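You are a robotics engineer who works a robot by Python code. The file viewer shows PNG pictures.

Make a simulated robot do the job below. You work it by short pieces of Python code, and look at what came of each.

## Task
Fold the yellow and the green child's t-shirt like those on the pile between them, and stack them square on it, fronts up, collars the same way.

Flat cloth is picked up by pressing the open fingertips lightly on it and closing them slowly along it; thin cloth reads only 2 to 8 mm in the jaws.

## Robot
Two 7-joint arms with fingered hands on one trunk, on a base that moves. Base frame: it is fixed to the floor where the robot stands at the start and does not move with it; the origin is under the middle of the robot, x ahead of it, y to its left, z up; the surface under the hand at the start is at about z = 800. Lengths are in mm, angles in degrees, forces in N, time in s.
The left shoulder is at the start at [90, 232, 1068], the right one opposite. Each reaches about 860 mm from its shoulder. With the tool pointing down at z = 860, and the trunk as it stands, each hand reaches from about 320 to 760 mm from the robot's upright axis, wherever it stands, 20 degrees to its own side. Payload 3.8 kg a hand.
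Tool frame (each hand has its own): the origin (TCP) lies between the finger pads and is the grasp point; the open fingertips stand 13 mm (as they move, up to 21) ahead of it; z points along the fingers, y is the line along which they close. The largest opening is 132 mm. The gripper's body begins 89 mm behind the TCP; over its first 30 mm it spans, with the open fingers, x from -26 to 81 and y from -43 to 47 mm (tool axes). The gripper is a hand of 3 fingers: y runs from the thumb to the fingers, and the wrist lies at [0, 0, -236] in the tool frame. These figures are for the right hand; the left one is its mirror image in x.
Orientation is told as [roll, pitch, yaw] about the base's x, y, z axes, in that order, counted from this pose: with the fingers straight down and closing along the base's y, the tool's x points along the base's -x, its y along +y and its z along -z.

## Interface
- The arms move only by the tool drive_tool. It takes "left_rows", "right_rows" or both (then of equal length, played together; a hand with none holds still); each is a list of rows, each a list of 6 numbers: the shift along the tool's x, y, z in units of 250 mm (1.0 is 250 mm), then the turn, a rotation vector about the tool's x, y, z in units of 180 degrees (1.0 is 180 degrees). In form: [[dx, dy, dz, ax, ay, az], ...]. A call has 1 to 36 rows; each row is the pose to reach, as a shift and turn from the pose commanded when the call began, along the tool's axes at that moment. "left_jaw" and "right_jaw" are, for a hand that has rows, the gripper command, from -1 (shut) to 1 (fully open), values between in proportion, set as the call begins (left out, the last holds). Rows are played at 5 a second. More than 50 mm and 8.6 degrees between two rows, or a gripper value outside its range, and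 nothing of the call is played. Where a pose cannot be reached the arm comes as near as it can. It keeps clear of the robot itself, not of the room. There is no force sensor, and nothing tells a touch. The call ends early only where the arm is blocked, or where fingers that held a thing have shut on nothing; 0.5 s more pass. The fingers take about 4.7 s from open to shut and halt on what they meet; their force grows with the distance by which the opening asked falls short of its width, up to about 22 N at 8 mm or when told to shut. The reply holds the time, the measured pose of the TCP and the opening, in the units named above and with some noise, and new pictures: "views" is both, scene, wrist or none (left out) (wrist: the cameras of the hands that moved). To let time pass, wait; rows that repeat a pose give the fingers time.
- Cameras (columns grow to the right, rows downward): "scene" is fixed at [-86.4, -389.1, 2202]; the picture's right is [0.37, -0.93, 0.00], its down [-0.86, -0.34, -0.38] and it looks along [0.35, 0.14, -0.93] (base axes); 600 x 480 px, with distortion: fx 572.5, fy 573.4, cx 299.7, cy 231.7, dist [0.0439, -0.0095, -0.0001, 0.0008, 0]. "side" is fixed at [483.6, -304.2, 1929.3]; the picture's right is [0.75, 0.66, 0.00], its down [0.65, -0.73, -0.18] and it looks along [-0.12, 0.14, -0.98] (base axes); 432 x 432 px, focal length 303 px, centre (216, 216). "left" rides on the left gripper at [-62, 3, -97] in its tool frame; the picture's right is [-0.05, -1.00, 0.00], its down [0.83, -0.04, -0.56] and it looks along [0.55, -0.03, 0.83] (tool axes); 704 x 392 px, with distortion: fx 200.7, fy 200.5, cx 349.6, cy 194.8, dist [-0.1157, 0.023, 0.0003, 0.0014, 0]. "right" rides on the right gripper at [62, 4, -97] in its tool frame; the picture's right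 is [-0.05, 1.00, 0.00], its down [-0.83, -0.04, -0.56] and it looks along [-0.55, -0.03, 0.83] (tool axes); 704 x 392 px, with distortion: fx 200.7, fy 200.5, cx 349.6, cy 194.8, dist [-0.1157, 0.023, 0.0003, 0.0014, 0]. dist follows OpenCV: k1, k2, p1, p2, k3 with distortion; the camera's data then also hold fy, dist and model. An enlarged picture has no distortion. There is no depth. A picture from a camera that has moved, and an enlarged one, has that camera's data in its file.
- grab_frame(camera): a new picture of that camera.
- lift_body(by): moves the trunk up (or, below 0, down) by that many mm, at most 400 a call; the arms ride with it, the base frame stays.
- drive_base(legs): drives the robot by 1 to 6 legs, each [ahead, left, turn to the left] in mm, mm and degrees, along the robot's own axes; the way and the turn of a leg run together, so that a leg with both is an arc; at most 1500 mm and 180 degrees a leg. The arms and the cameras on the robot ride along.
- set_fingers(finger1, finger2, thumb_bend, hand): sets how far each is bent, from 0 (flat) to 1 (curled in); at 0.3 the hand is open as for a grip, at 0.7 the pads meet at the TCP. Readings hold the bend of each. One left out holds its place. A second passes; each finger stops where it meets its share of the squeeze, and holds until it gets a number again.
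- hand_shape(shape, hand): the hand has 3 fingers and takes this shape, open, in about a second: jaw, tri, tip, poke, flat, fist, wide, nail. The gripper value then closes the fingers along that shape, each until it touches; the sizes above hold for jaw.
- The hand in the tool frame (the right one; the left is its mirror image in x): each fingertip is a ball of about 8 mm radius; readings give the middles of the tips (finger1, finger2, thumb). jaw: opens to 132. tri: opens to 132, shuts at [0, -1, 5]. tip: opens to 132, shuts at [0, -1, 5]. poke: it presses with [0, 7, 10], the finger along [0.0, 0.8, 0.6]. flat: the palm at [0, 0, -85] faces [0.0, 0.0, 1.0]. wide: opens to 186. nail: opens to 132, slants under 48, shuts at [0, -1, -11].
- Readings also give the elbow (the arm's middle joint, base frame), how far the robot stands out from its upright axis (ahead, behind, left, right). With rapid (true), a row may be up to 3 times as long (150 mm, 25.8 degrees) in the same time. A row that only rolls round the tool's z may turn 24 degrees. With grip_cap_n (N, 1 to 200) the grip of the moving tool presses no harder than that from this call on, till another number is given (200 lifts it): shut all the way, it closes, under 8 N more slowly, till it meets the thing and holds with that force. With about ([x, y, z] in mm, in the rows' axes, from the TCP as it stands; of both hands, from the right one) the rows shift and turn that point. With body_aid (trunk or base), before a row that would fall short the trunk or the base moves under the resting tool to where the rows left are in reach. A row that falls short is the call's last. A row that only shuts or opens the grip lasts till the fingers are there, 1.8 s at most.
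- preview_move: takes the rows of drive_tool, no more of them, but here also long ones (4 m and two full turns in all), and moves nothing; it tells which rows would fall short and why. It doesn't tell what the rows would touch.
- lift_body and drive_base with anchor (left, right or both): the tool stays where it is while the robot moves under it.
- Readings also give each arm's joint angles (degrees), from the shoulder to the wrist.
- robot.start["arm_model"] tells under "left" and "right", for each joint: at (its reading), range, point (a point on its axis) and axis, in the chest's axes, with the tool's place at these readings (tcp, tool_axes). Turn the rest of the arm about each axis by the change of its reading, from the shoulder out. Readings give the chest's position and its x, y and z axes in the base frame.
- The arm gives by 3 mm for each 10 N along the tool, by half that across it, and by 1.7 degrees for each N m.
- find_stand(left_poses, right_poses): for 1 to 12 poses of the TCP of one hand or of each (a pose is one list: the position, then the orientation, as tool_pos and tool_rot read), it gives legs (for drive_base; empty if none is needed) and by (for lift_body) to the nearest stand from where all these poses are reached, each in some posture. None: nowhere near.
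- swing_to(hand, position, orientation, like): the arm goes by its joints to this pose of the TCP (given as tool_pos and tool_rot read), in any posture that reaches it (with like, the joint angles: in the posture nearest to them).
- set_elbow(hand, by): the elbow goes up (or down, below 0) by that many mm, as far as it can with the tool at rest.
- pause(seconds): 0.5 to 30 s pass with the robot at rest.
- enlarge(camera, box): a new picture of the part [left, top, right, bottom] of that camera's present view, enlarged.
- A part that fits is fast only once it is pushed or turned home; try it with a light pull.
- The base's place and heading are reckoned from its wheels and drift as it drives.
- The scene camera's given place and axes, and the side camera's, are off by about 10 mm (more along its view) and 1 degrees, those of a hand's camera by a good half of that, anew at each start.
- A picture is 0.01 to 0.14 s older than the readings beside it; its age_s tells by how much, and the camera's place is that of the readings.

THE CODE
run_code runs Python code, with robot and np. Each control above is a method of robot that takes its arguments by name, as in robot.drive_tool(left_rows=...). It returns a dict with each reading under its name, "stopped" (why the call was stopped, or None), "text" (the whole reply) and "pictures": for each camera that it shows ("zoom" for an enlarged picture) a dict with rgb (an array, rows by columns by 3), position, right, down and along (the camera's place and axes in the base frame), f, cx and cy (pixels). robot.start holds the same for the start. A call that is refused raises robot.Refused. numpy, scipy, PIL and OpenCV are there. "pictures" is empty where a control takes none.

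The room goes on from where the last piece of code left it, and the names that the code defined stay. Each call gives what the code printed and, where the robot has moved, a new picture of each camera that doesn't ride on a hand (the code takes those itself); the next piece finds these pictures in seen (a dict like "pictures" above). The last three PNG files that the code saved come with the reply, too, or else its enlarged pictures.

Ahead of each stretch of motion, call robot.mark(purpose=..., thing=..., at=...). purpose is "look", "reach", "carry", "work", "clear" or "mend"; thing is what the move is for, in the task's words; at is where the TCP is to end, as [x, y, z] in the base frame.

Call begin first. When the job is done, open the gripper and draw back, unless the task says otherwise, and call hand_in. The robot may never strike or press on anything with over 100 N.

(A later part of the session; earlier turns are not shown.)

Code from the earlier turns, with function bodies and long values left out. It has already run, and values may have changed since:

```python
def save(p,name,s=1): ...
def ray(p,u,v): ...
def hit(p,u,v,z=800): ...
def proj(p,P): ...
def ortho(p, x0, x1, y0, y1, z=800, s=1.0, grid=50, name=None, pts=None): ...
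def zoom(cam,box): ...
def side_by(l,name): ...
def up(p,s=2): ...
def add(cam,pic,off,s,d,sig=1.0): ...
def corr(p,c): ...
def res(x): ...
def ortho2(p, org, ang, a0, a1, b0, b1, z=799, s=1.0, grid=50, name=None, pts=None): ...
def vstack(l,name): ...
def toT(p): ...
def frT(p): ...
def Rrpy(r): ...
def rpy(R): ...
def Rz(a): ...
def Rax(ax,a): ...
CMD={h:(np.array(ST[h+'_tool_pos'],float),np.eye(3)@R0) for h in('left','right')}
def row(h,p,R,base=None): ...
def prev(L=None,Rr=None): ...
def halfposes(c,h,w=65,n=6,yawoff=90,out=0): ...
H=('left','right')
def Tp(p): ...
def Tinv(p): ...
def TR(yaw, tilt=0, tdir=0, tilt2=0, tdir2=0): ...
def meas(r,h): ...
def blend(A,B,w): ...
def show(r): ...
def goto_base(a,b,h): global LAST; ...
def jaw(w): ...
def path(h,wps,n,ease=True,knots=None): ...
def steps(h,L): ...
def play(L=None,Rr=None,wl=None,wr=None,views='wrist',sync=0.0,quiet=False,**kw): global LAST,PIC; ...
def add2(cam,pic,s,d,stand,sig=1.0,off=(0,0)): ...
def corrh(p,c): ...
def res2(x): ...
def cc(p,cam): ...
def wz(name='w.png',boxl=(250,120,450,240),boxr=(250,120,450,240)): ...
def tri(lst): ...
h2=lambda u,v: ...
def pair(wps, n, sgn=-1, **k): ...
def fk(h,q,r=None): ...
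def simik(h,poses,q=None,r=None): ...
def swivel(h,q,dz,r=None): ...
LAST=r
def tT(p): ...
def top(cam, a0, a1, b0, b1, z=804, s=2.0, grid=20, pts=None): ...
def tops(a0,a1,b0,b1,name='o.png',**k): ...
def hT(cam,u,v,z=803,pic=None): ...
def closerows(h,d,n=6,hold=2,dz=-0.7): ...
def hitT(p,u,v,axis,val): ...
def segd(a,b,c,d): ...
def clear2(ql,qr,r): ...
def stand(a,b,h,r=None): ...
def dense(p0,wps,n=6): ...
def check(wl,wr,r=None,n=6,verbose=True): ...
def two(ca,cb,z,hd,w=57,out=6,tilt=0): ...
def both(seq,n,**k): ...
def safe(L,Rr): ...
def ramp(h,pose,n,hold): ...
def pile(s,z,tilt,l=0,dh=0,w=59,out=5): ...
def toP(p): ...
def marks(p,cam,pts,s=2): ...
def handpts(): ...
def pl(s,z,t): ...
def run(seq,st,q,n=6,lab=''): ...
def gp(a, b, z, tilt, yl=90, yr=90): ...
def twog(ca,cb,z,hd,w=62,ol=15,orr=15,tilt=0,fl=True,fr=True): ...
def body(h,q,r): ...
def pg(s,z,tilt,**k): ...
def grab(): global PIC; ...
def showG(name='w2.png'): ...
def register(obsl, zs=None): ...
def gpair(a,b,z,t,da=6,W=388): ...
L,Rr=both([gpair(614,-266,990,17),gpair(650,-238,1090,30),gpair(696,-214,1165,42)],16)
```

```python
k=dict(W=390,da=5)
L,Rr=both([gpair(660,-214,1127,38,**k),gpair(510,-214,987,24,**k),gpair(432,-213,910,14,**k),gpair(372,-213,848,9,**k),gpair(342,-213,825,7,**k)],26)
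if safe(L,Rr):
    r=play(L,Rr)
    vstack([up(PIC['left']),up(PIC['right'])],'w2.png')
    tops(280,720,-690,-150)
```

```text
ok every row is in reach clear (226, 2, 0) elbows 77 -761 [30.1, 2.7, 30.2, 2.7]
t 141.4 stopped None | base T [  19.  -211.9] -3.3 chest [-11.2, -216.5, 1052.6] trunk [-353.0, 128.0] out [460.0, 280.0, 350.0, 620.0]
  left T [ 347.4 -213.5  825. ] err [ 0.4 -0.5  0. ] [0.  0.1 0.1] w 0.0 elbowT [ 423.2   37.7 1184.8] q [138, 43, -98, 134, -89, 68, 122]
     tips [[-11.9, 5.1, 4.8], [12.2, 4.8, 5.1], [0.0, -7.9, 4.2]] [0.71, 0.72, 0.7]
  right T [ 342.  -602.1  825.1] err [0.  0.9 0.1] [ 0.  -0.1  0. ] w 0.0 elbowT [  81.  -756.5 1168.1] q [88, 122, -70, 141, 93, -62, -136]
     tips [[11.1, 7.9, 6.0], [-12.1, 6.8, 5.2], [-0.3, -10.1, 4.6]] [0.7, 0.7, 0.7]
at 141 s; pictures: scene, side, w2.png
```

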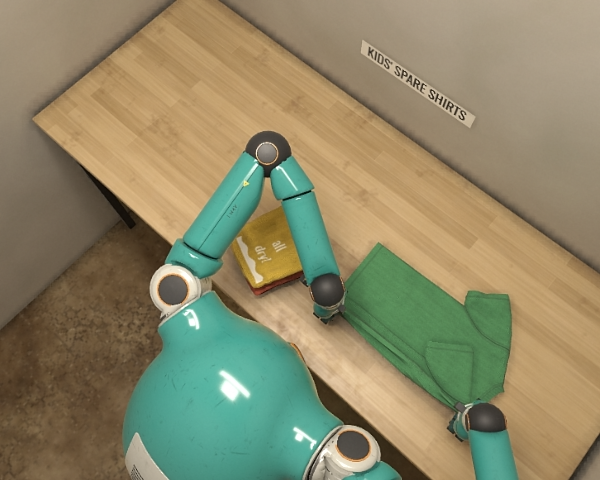

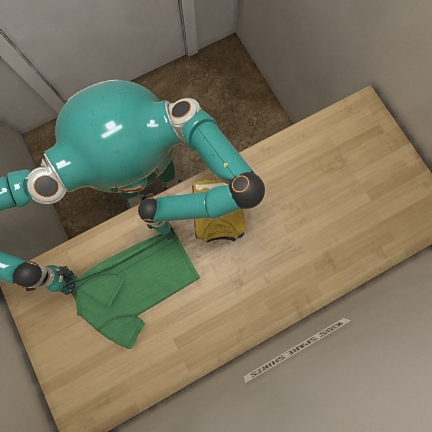

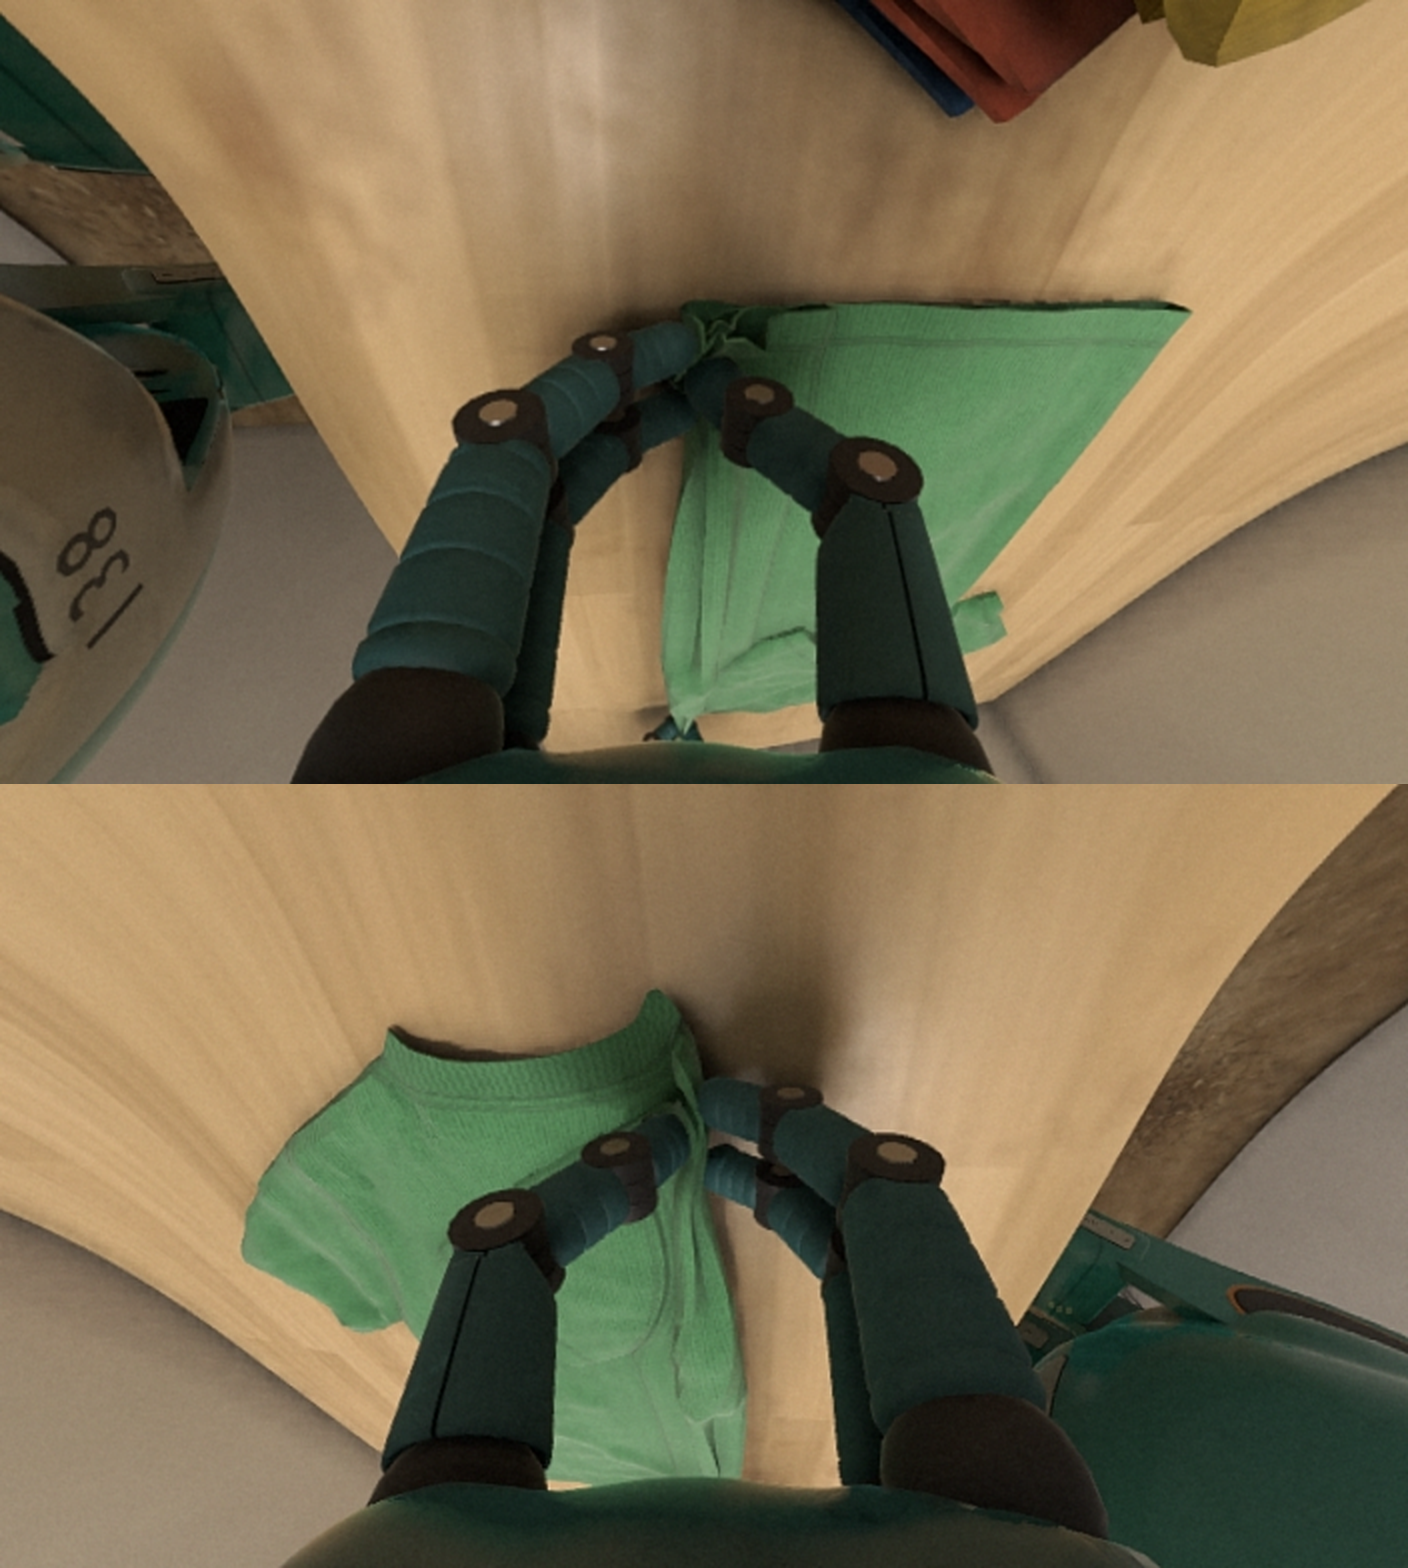

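View /workdir/runs/start0/o.png

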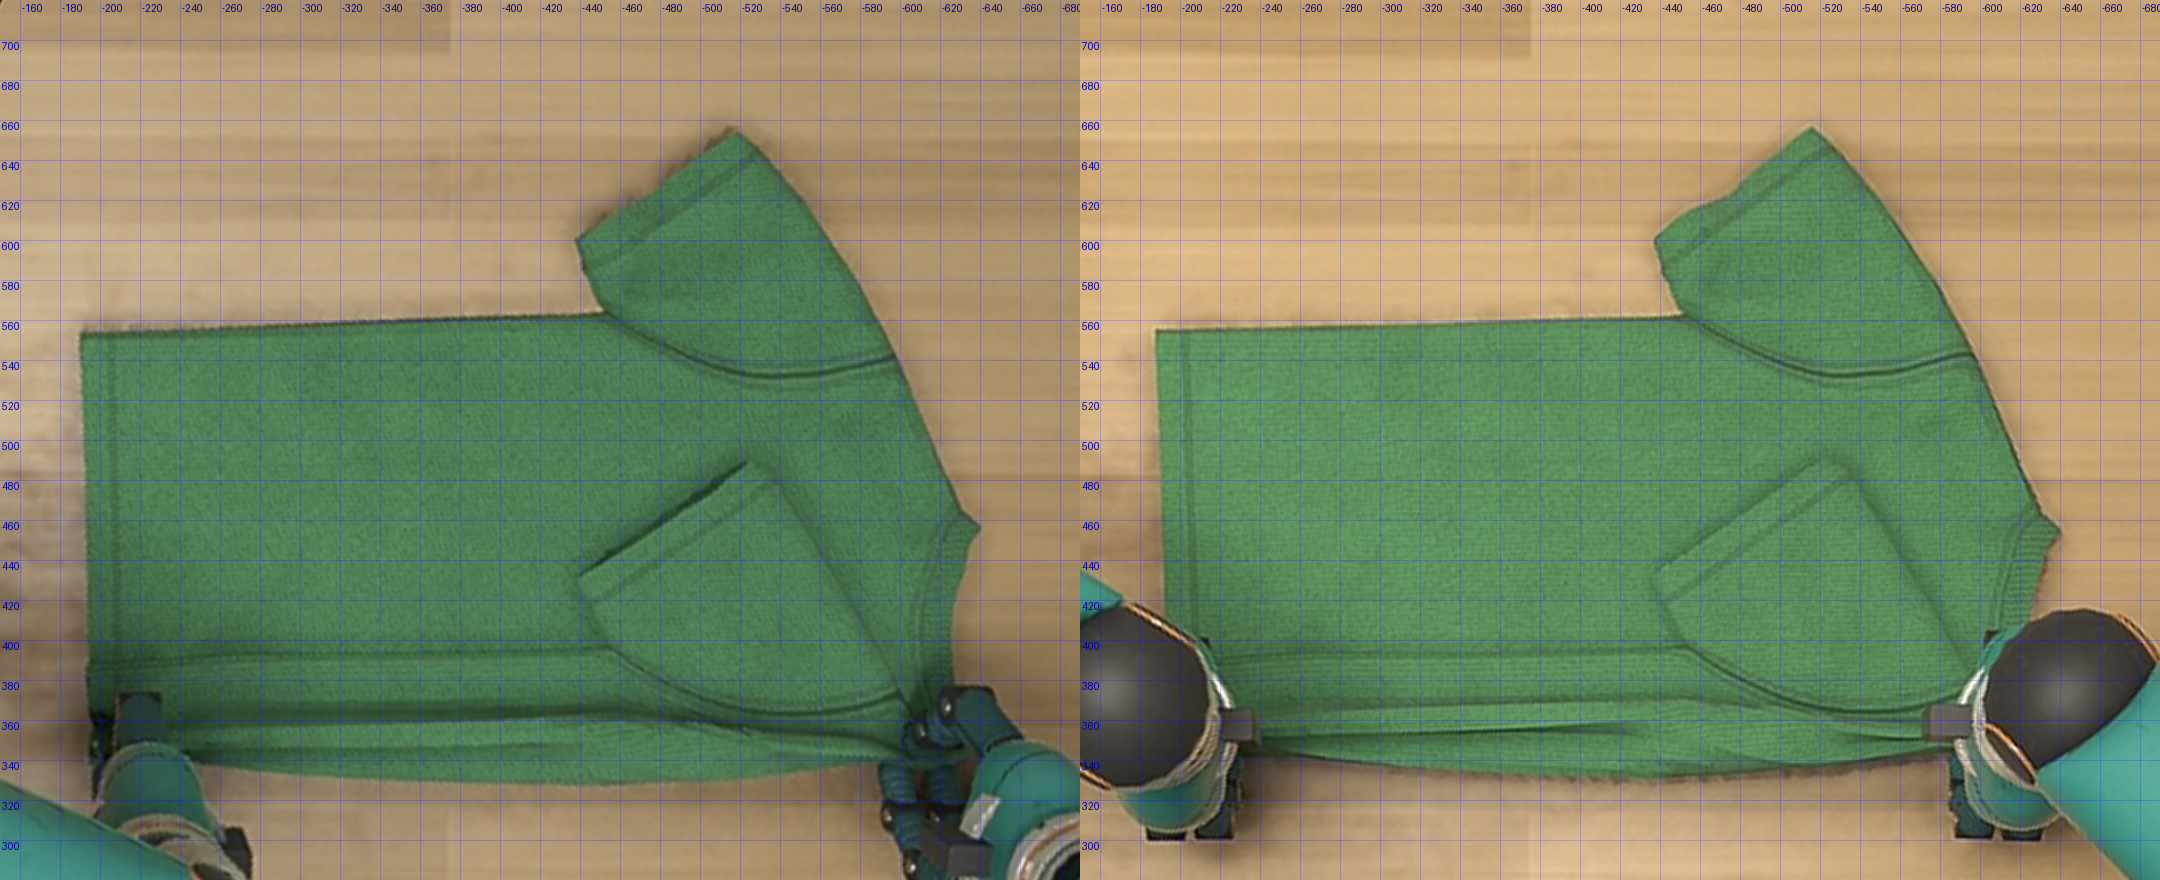

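```python
robot.mark(purpose='clear',thing='green t-shirt',at=Tp([322,-213,870]).tolist())
L,Rr=both([gpair(316,-213,824,0,**k)],6)
if safe(L,Rr):
    r=play(L,Rr,27,27,quiet=True)
    robot.mark(purpose='reach',thing='green t-shirt',at=Tp([540,-210,816]).tolist())
    L=path('left',[(Tp([322,-213,865]),TR(90)),(Tp([400,-215,900]),TR(90)),(Tp([510,-212,885]),TR(90)),(Tp([540,-210,850]),TR(90))],16)
    Rr=path('right',[(Tp([319,-600,865]),TR(88)),(Tp([425,-572,905]),TR(89)),(Tp([590,-524,890]),TR(90)),(Tp([631,-513,850]),TR(90))],16)
    if safe(L,Rr):
        r=play(L,Rr)
        vstack([up(PIC['left']),up(PIC['right'])],'w2.png')
        tops(280,720,-690,-150)
```

```text
ok every row is in reach clear (226, 2, 0) elbows 42 -757 [6.5, 1.7, 6.5, 1.7]
ok every row is in reach clear (215, 6, 6) elbows 78 -762 [32.4, 0.0, 41.6, 0.3]
t 146.9 stopped None | base T [  19.  -211.9] -3.3 chest [-11.7, -216.6, 1053.2] trunk [-353.0, 128.0] out [700.0, 280.0, 370.0, 470.0]
  left T [ 540.7 -209.7  850.2] err [0.7 0.3 0.2] [ 0.2 -0.2  0.1] w 27.4 elbowT [ 432.7   62.1 1147. ] q [130, 46, -95, 92, -74, 77, 74]
     tips [[-11.9, 22.1, 4.7], [11.8, 21.2, 5.7], [0.4, -22.5, 4.6]] [0.62, 0.62, 0.62]
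  right T [ 631.1 -512.5  850.3] err [0.1 0.5 0.3] [ 0.1 -0.1  0. ] w 27.7 elbowT [ 361.2 -640.1 1062. ] q [106, 61, -65, 71, 89, -94, -149]
     tips [[12.5, 21.3, 5.2], [-12.4, 21.9, 5.4], [0.6, -22.9, 4.3]] [0.62, 0.62, 0.61]
at 147 s; pictures: scene, side, w2.png
```

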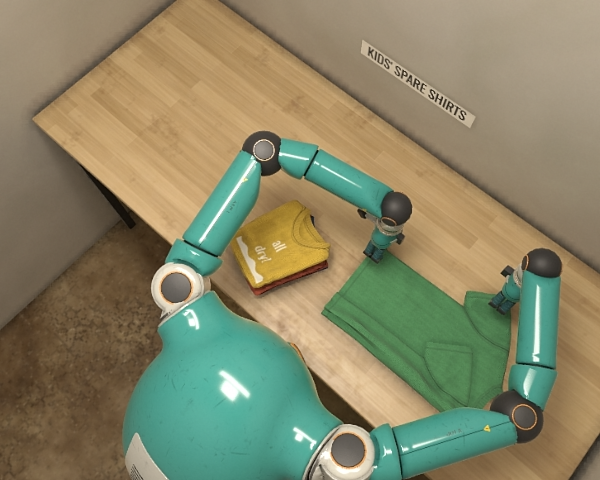

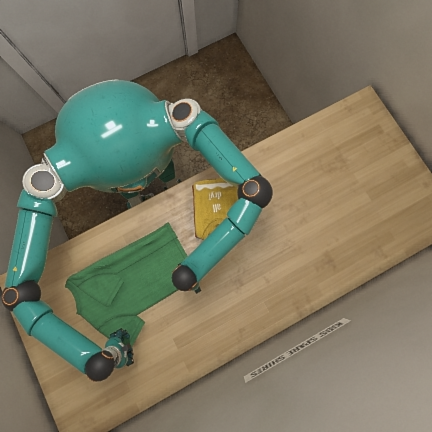

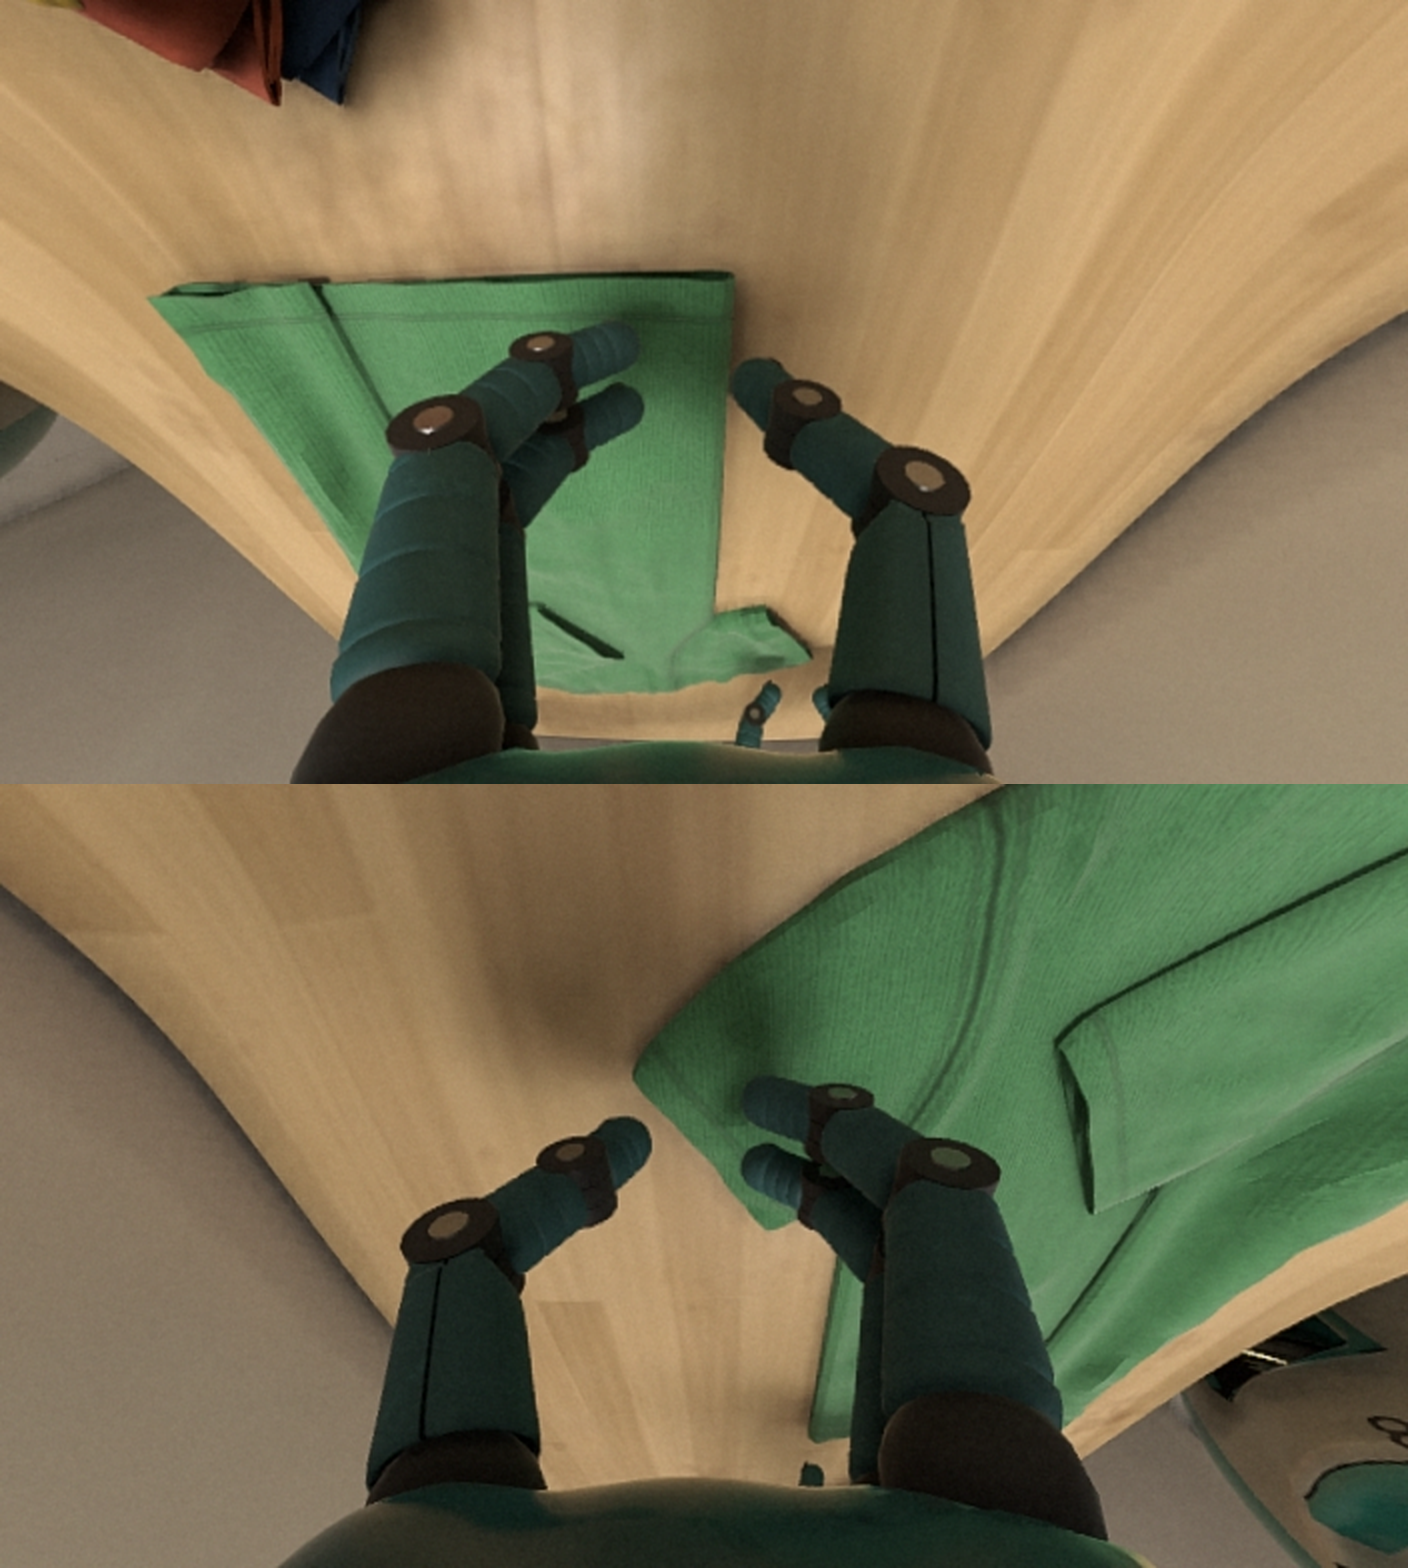

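View /workdir/runs/start0/o.png

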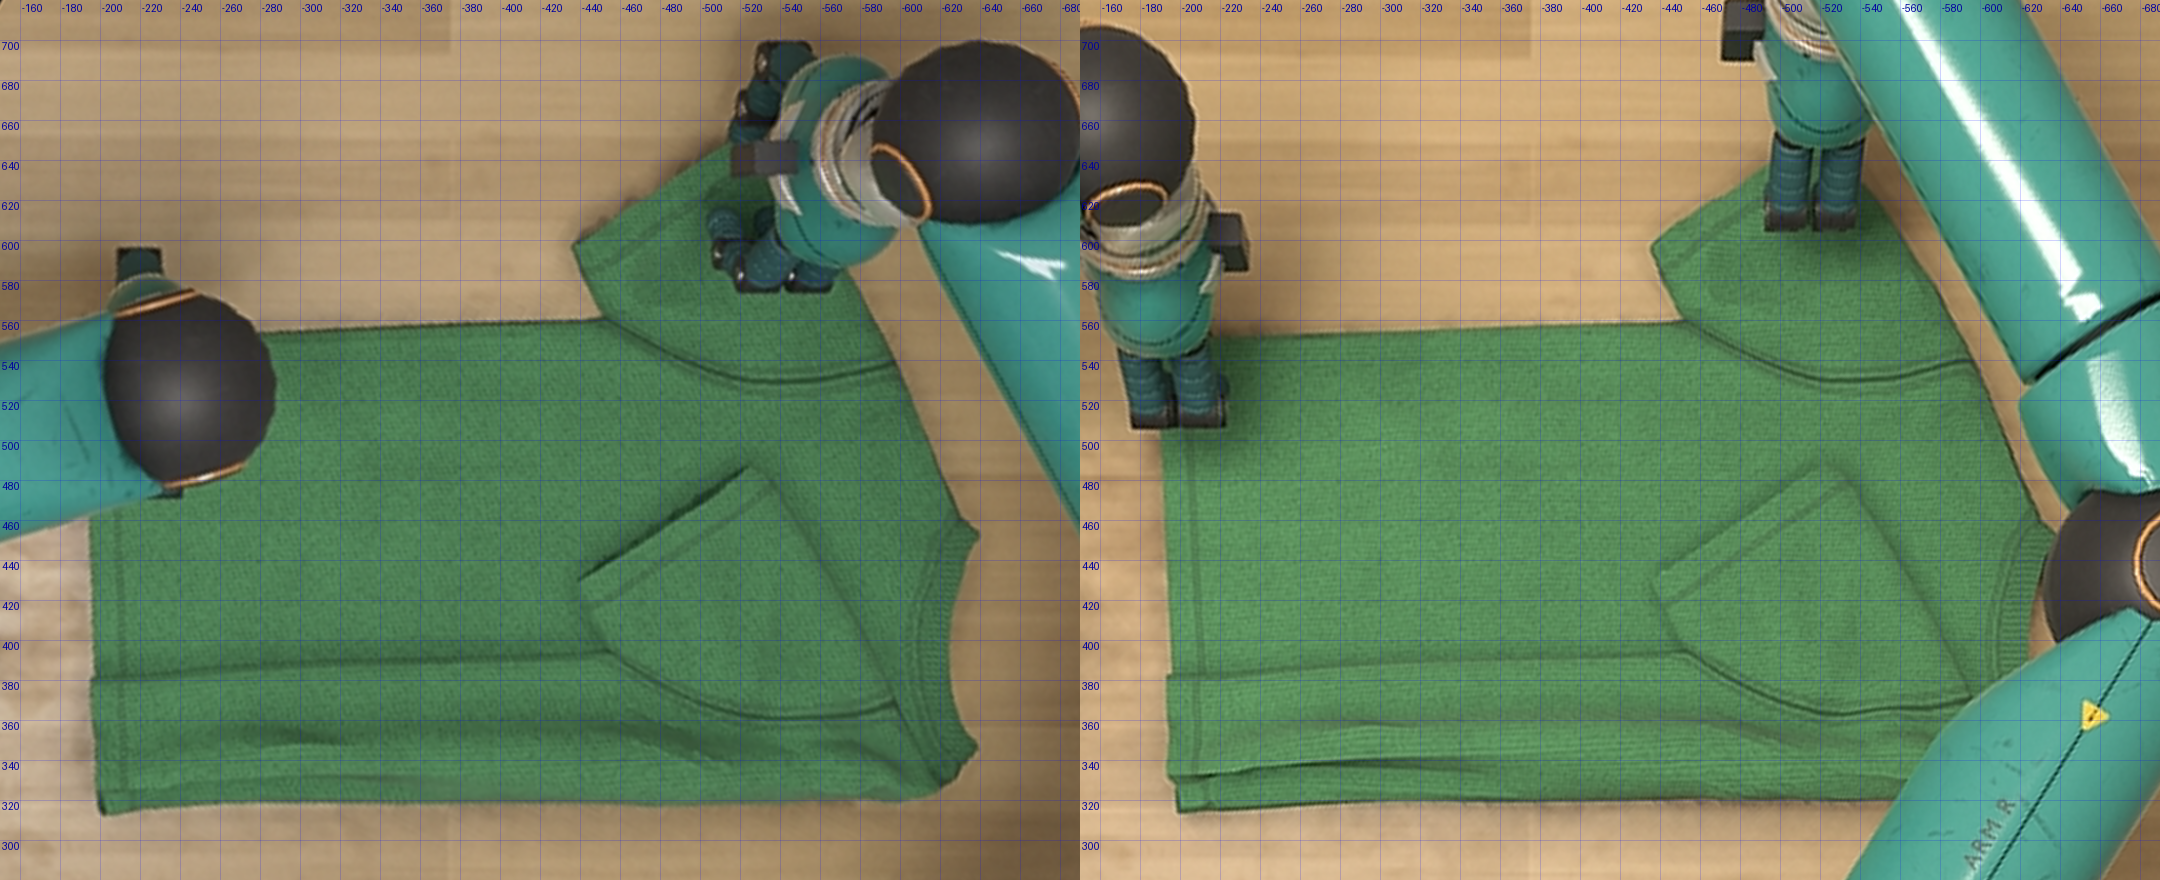

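```python
hc=hT('left',734,274); he=hT('left',731,330); st_=hT('right',633,1078-784); ce=hT('right',690,1140-784); print(hc,he,st_,ce)
for h in H: CMD[h]=(meas(LAST,h)[0],CMD[h][1])
aL=he[0]+1-22.5; bL=hc[1]-21; aR=st_[0]-2-22.5; bR=st_[1]+3; print(aL,bL,aR,bR)
L=path('left',[(Tp([aL,bL,812.5]),TR(90,0.8,180))],6); Rr=path('right',[(Tp([aR,bR,813.3]),TR(90,0.8,180))],6)
r=play(L,Rr); a,b=wz()
```

```text
[ 557.2 -189.5  803. ] [ 558.1 -212.5  803. ] [ 655.4 -516.5  803. ] [ 635.  -487.5  803. ]
536.6296566703428 -210.45516718589752 630.9204782212133 -513.4709080598617
t 148.6 stopped None | base T [  19.  -211.9] -3.3 chest [-12.2, -216.2, 1053.4] trunk [-353.0, 128.0] out [700.0, 280.0, 360.0, 470.0]
  left T [ 535.7 -211.1  814.5] err [-0.9 -0.6  2. ] [ 0.2 -0.2  0. ] w 27.4 elbowT [ 438.3   58.8 1128. ] q [127, 44, -96, 92, -76, 74, 75]
     tips [[-11.9, 20.7, 4.6], [11.8, 21.2, 5.7], [0.4, -22.5, 4.6]] [0.62, 0.62, 0.62]
  right T [ 630.5 -512.9  815.9] err [-0.4  0.5  2.6] [ 0.1 -0.3  0. ] w 28.1 elbowT [ 361.9 -638.9 1045.1] q [103, 60, -65, 70, 88, -92, -150]
     tips [[12.5, 21.3, 5.2], [-12.4, 21.9, 5.4], [0.6, -22.9, 4.3]] [0.62, 0.62, 0.61]
at 149 s; pictures: scene, side, w.png
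```

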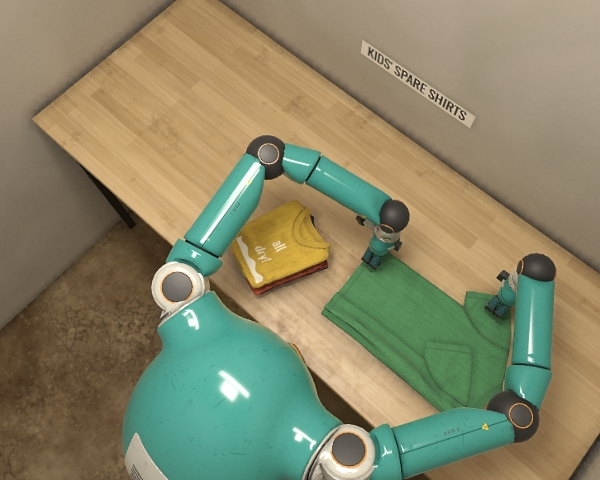

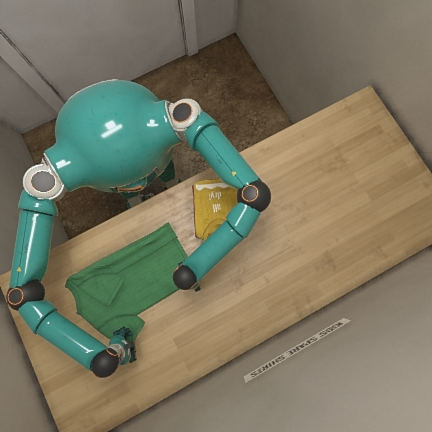

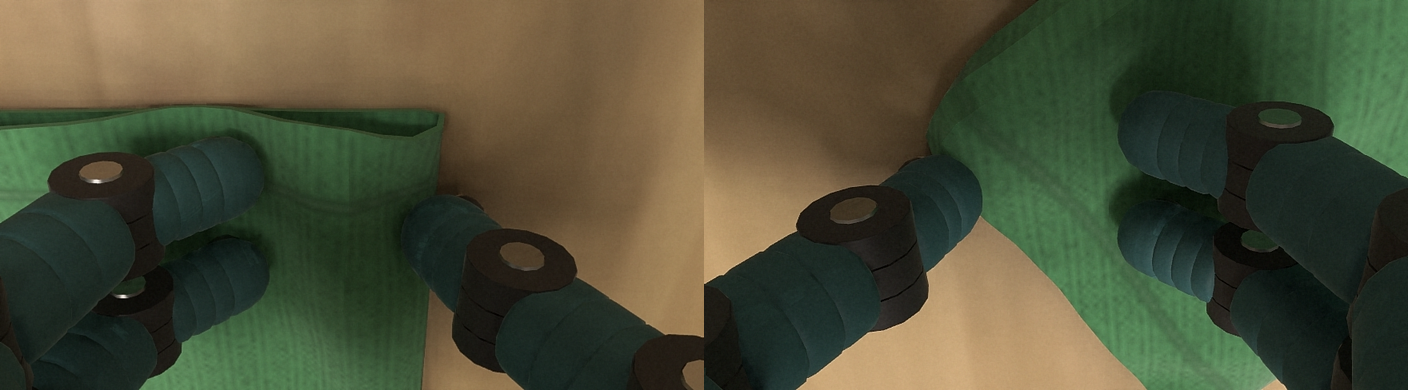

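```python
robot.mark(purpose='work',thing='green t-shirt',at=Tp([372,-518,836]).tolist())
r=play(closerows('left',(-13,0),5,2,-1.0),closerows('right',(-13,0),5,2,-0.5),0,0)
a,b=wz()
```

```text
t 150.5 stopped None | base T [  19.1 -211.9] -3.3 chest [-12.4, -215.9, 1053.3] trunk [-353.0, 128.0] out [670.0, 280.0, 370.0, 480.0]
  left T [ 522.8 -211.5  815.1] err [-0.8 -1.   3.6] [ 0.1 -0.3  0. ] w 0.0 elbowT [ 437.1   61.7 1129.8] q [127, 45, -96, 95, -77, 74, 78]
     tips [[-11.5, 7.4, 5.1], [11.7, 6.3, 4.7], [-0.1, -5.9, 5.2]] [0.7, 0.71, 0.7]
  right T [ 617.7 -512.8  816.3] err [-0.2  0.6  3.5] [ 0.1 -0.3  0. ] w 0.0 elbowT [ 354.8 -648.8 1045.9] q [102, 62, -65, 75, 88, -92, -148]
     tips [[12.1, 7.2, 5.1], [-11.6, 6.5, 4.3], [0.1, -5.7, 5.0]] [0.71, 0.71, 0.7]
at 151 s; pictures: scene, side, w.png
```

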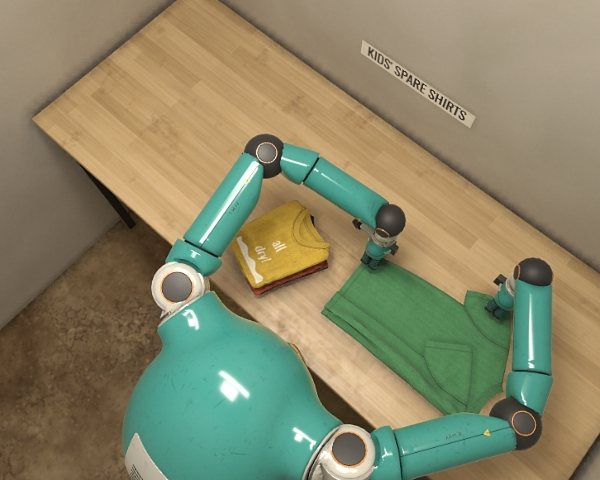

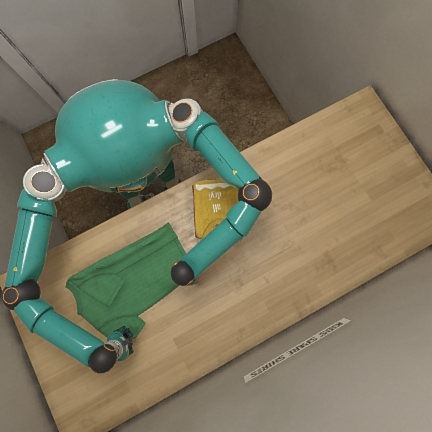

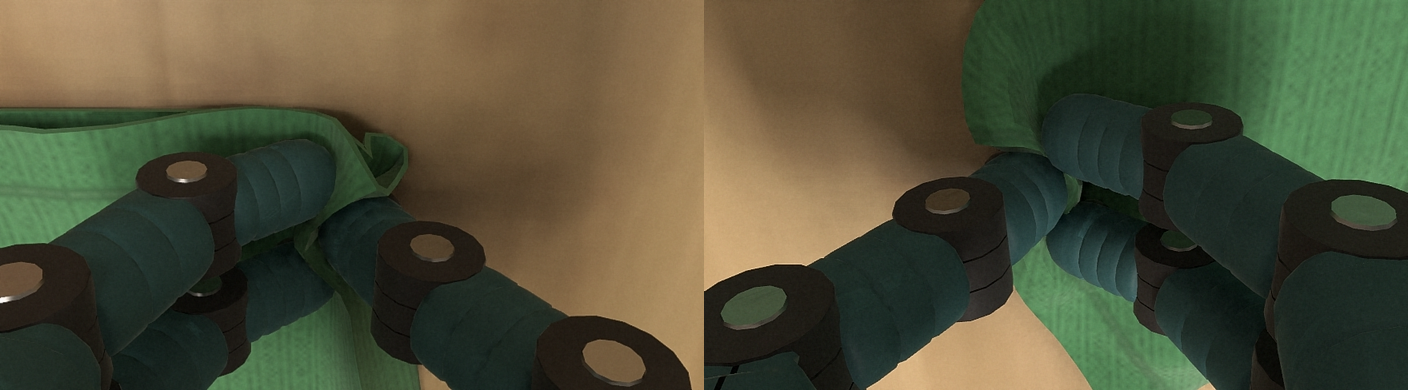

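```python
kn=[0.2,0.42,0.6,0.8,1.0]
Rr=path('right',[(Tp([590,-513,866]),TR(90)),(Tp([534,-514,908]),TR(90,1)),(Tp([479,-515,916]),TR(90,3)),(Tp([422,-517,886]),TR(90,4)),(Tp([376,-519,836]),TR(90,5))],18,knots=kn)
L=path('left',[(Tp([516,-211,836]),TR(90,3)),(Tp([501,-211,851]),TR(90,8)),(Tp([488,-212,853]),TR(90,13)),(Tp([474,-212,845]),TR(90,18)),(Tp([462,-213,831]),TR(90,22))],18,knots=kn)
if safe(L,Rr):
    r=play(L,Rr)
    vstack([up(PIC['left']),up(PIC['right'])],'w2.png')
    tops(260,620,-690,-150)
```

```text
ok every row is in reach clear (205, 6, 6) elbows 74 -760 [8.2, 2.5, 27.7, 1.0]
t 154.8 stopped None | base T [  19.  -211.9] -3.3 chest [-11.3, -216.6, 1052.8] trunk [-353.0, 128.0] out [480.0, 280.0, 360.0, 600.0]
  left T [ 461.2 -213.   831. ] err [-0.8  0.  -0. ] [-0.1  0.1 -0.1] w 0.0 elbowT [ 424.3   52.7 1177.8] q [137, 45, -102, 125, -103, 72, 116]
     tips [[-11.5, 7.4, 5.1], [11.7, 6.3, 4.7], [0.1, -4.8, 3.2]] [0.71, 0.71, 0.7]
  right T [ 376.4 -518.5  835.8] err [ 0.4  0.5 -0.2] [0.1 0.3 0. ] w 0.0 elbowT [ 184.7 -759.3 1113.1] q [89, 100, -58, 140, 93, -79, -119]
     tips [[11.5, 6.1, 5.2], [-11.8, 4.4, 5.6], [-0.4, -4.3, 4.7]] [0.71, 0.71, 0.7]
at 156 s; pictures: scene, side, w2.png
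```

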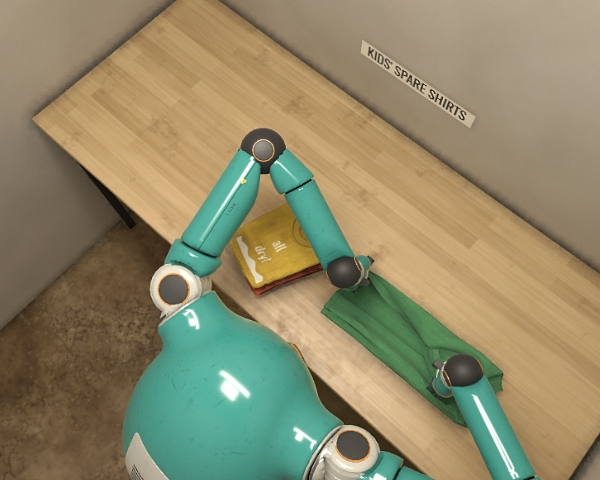

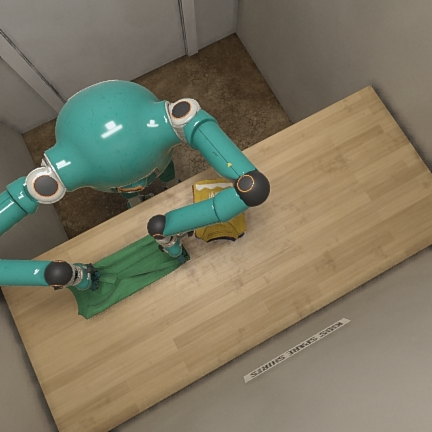

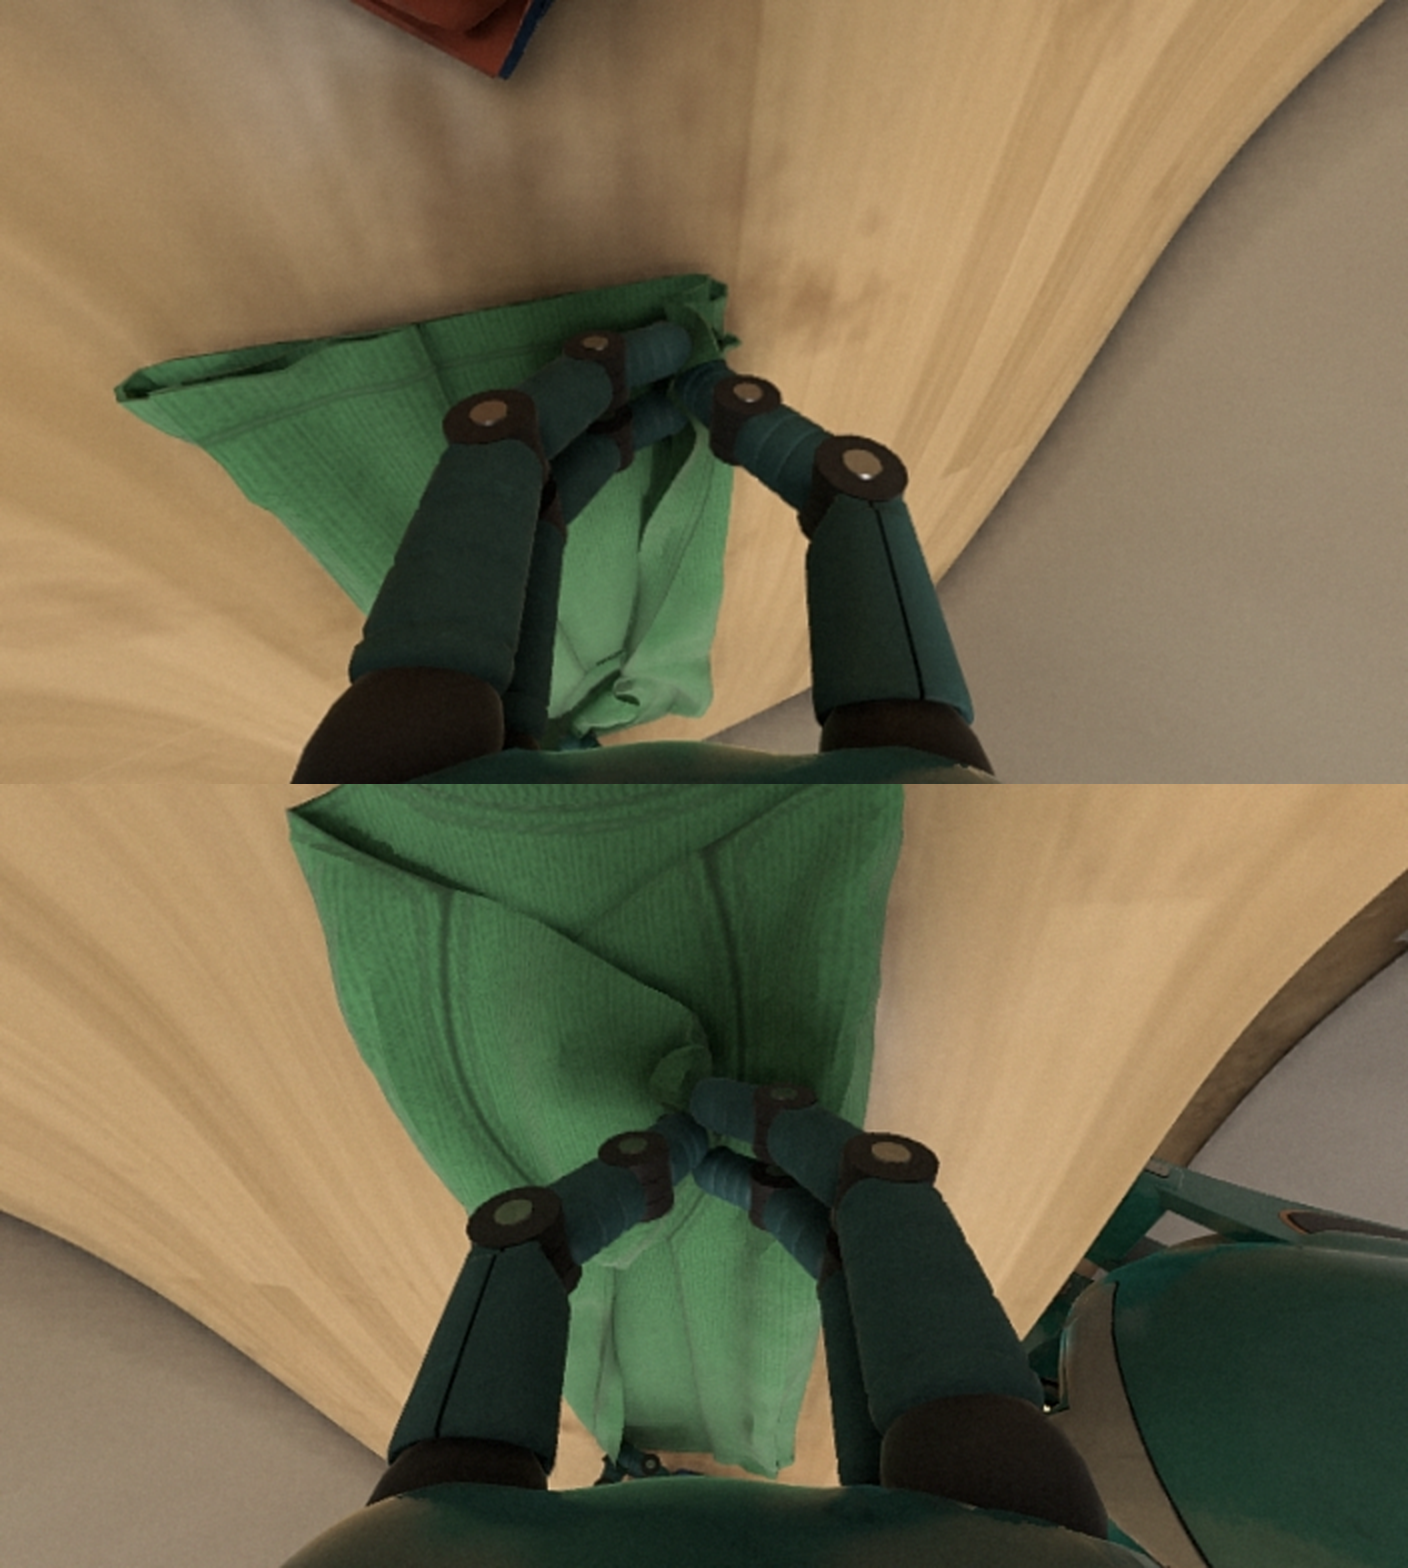

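View /workdir/runs/start0/o.png

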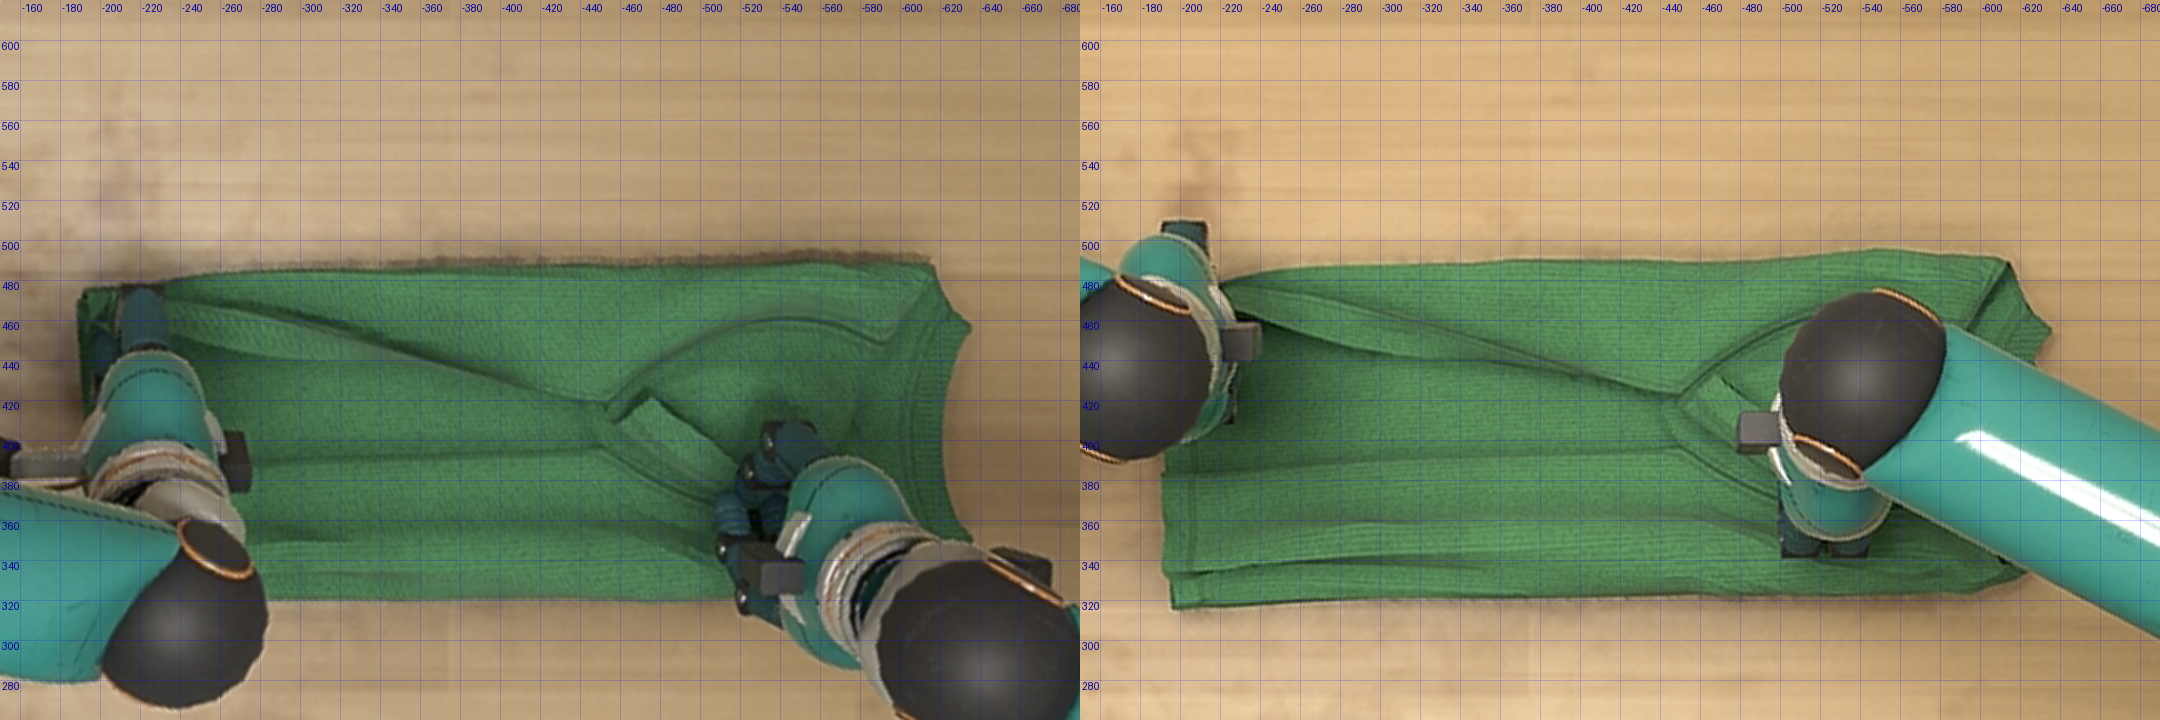

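```python
robot.mark(purpose='clear',thing='green t-shirt',at=Tp([368,-519,845]).tolist())
Rr=path('right',[(Tp([368,-519,843]),TR(90,3))],7); L=path('left',[(Tp([452,-213,837]),TR(90,14))],7)
r=play(L,Rr,42,42)
vstack([up(PIC['left']),up(PIC['right'])],'w2.png')
za=zoom('left',[250,110,420,210]); zb=zoom('right',[250,290,370,370]); side_by([za,zb],'w.png')
```

```text
t 157.9 stopped None | base T [  19.1 -211.9] -3.3 chest [-11.5, -216.7, 1052.8] trunk [-353.0, 128.0] out [490.0, 280.0, 370.0, 610.0]
  left T [ 450.9 -213.5  836.7] err [-1.1 -0.5 -0.3] [-0.  -0.1 -0.1] w 42.8 elbowT [ 422.8   62.9 1177.1] q [136, 47, -99, 122, -93, 71, 108]
     tips [[-12.0, 29.3, 5.1], [11.4, 29.7, 4.5], [0.4, -30.3, 4.0]] [0.57, 0.57, 0.57]
  right T [ 368.5 -519.5  842.6] err [ 0.5 -0.5 -0.4] [-0.2 -0.3  0.1] w 43.2 elbowT [ 182.  -760.1 1116.9] q [90, 101, -57, 140, 96, -80, -120]
     tips [[12.4, 29.0, 5.2], [-12.5, 29.6, 4.7], [0.5, -29.6, 4.2]] [0.58, 0.57, 0.57]
at 158 s; pictures: scene, side, w2.png, w.png
```

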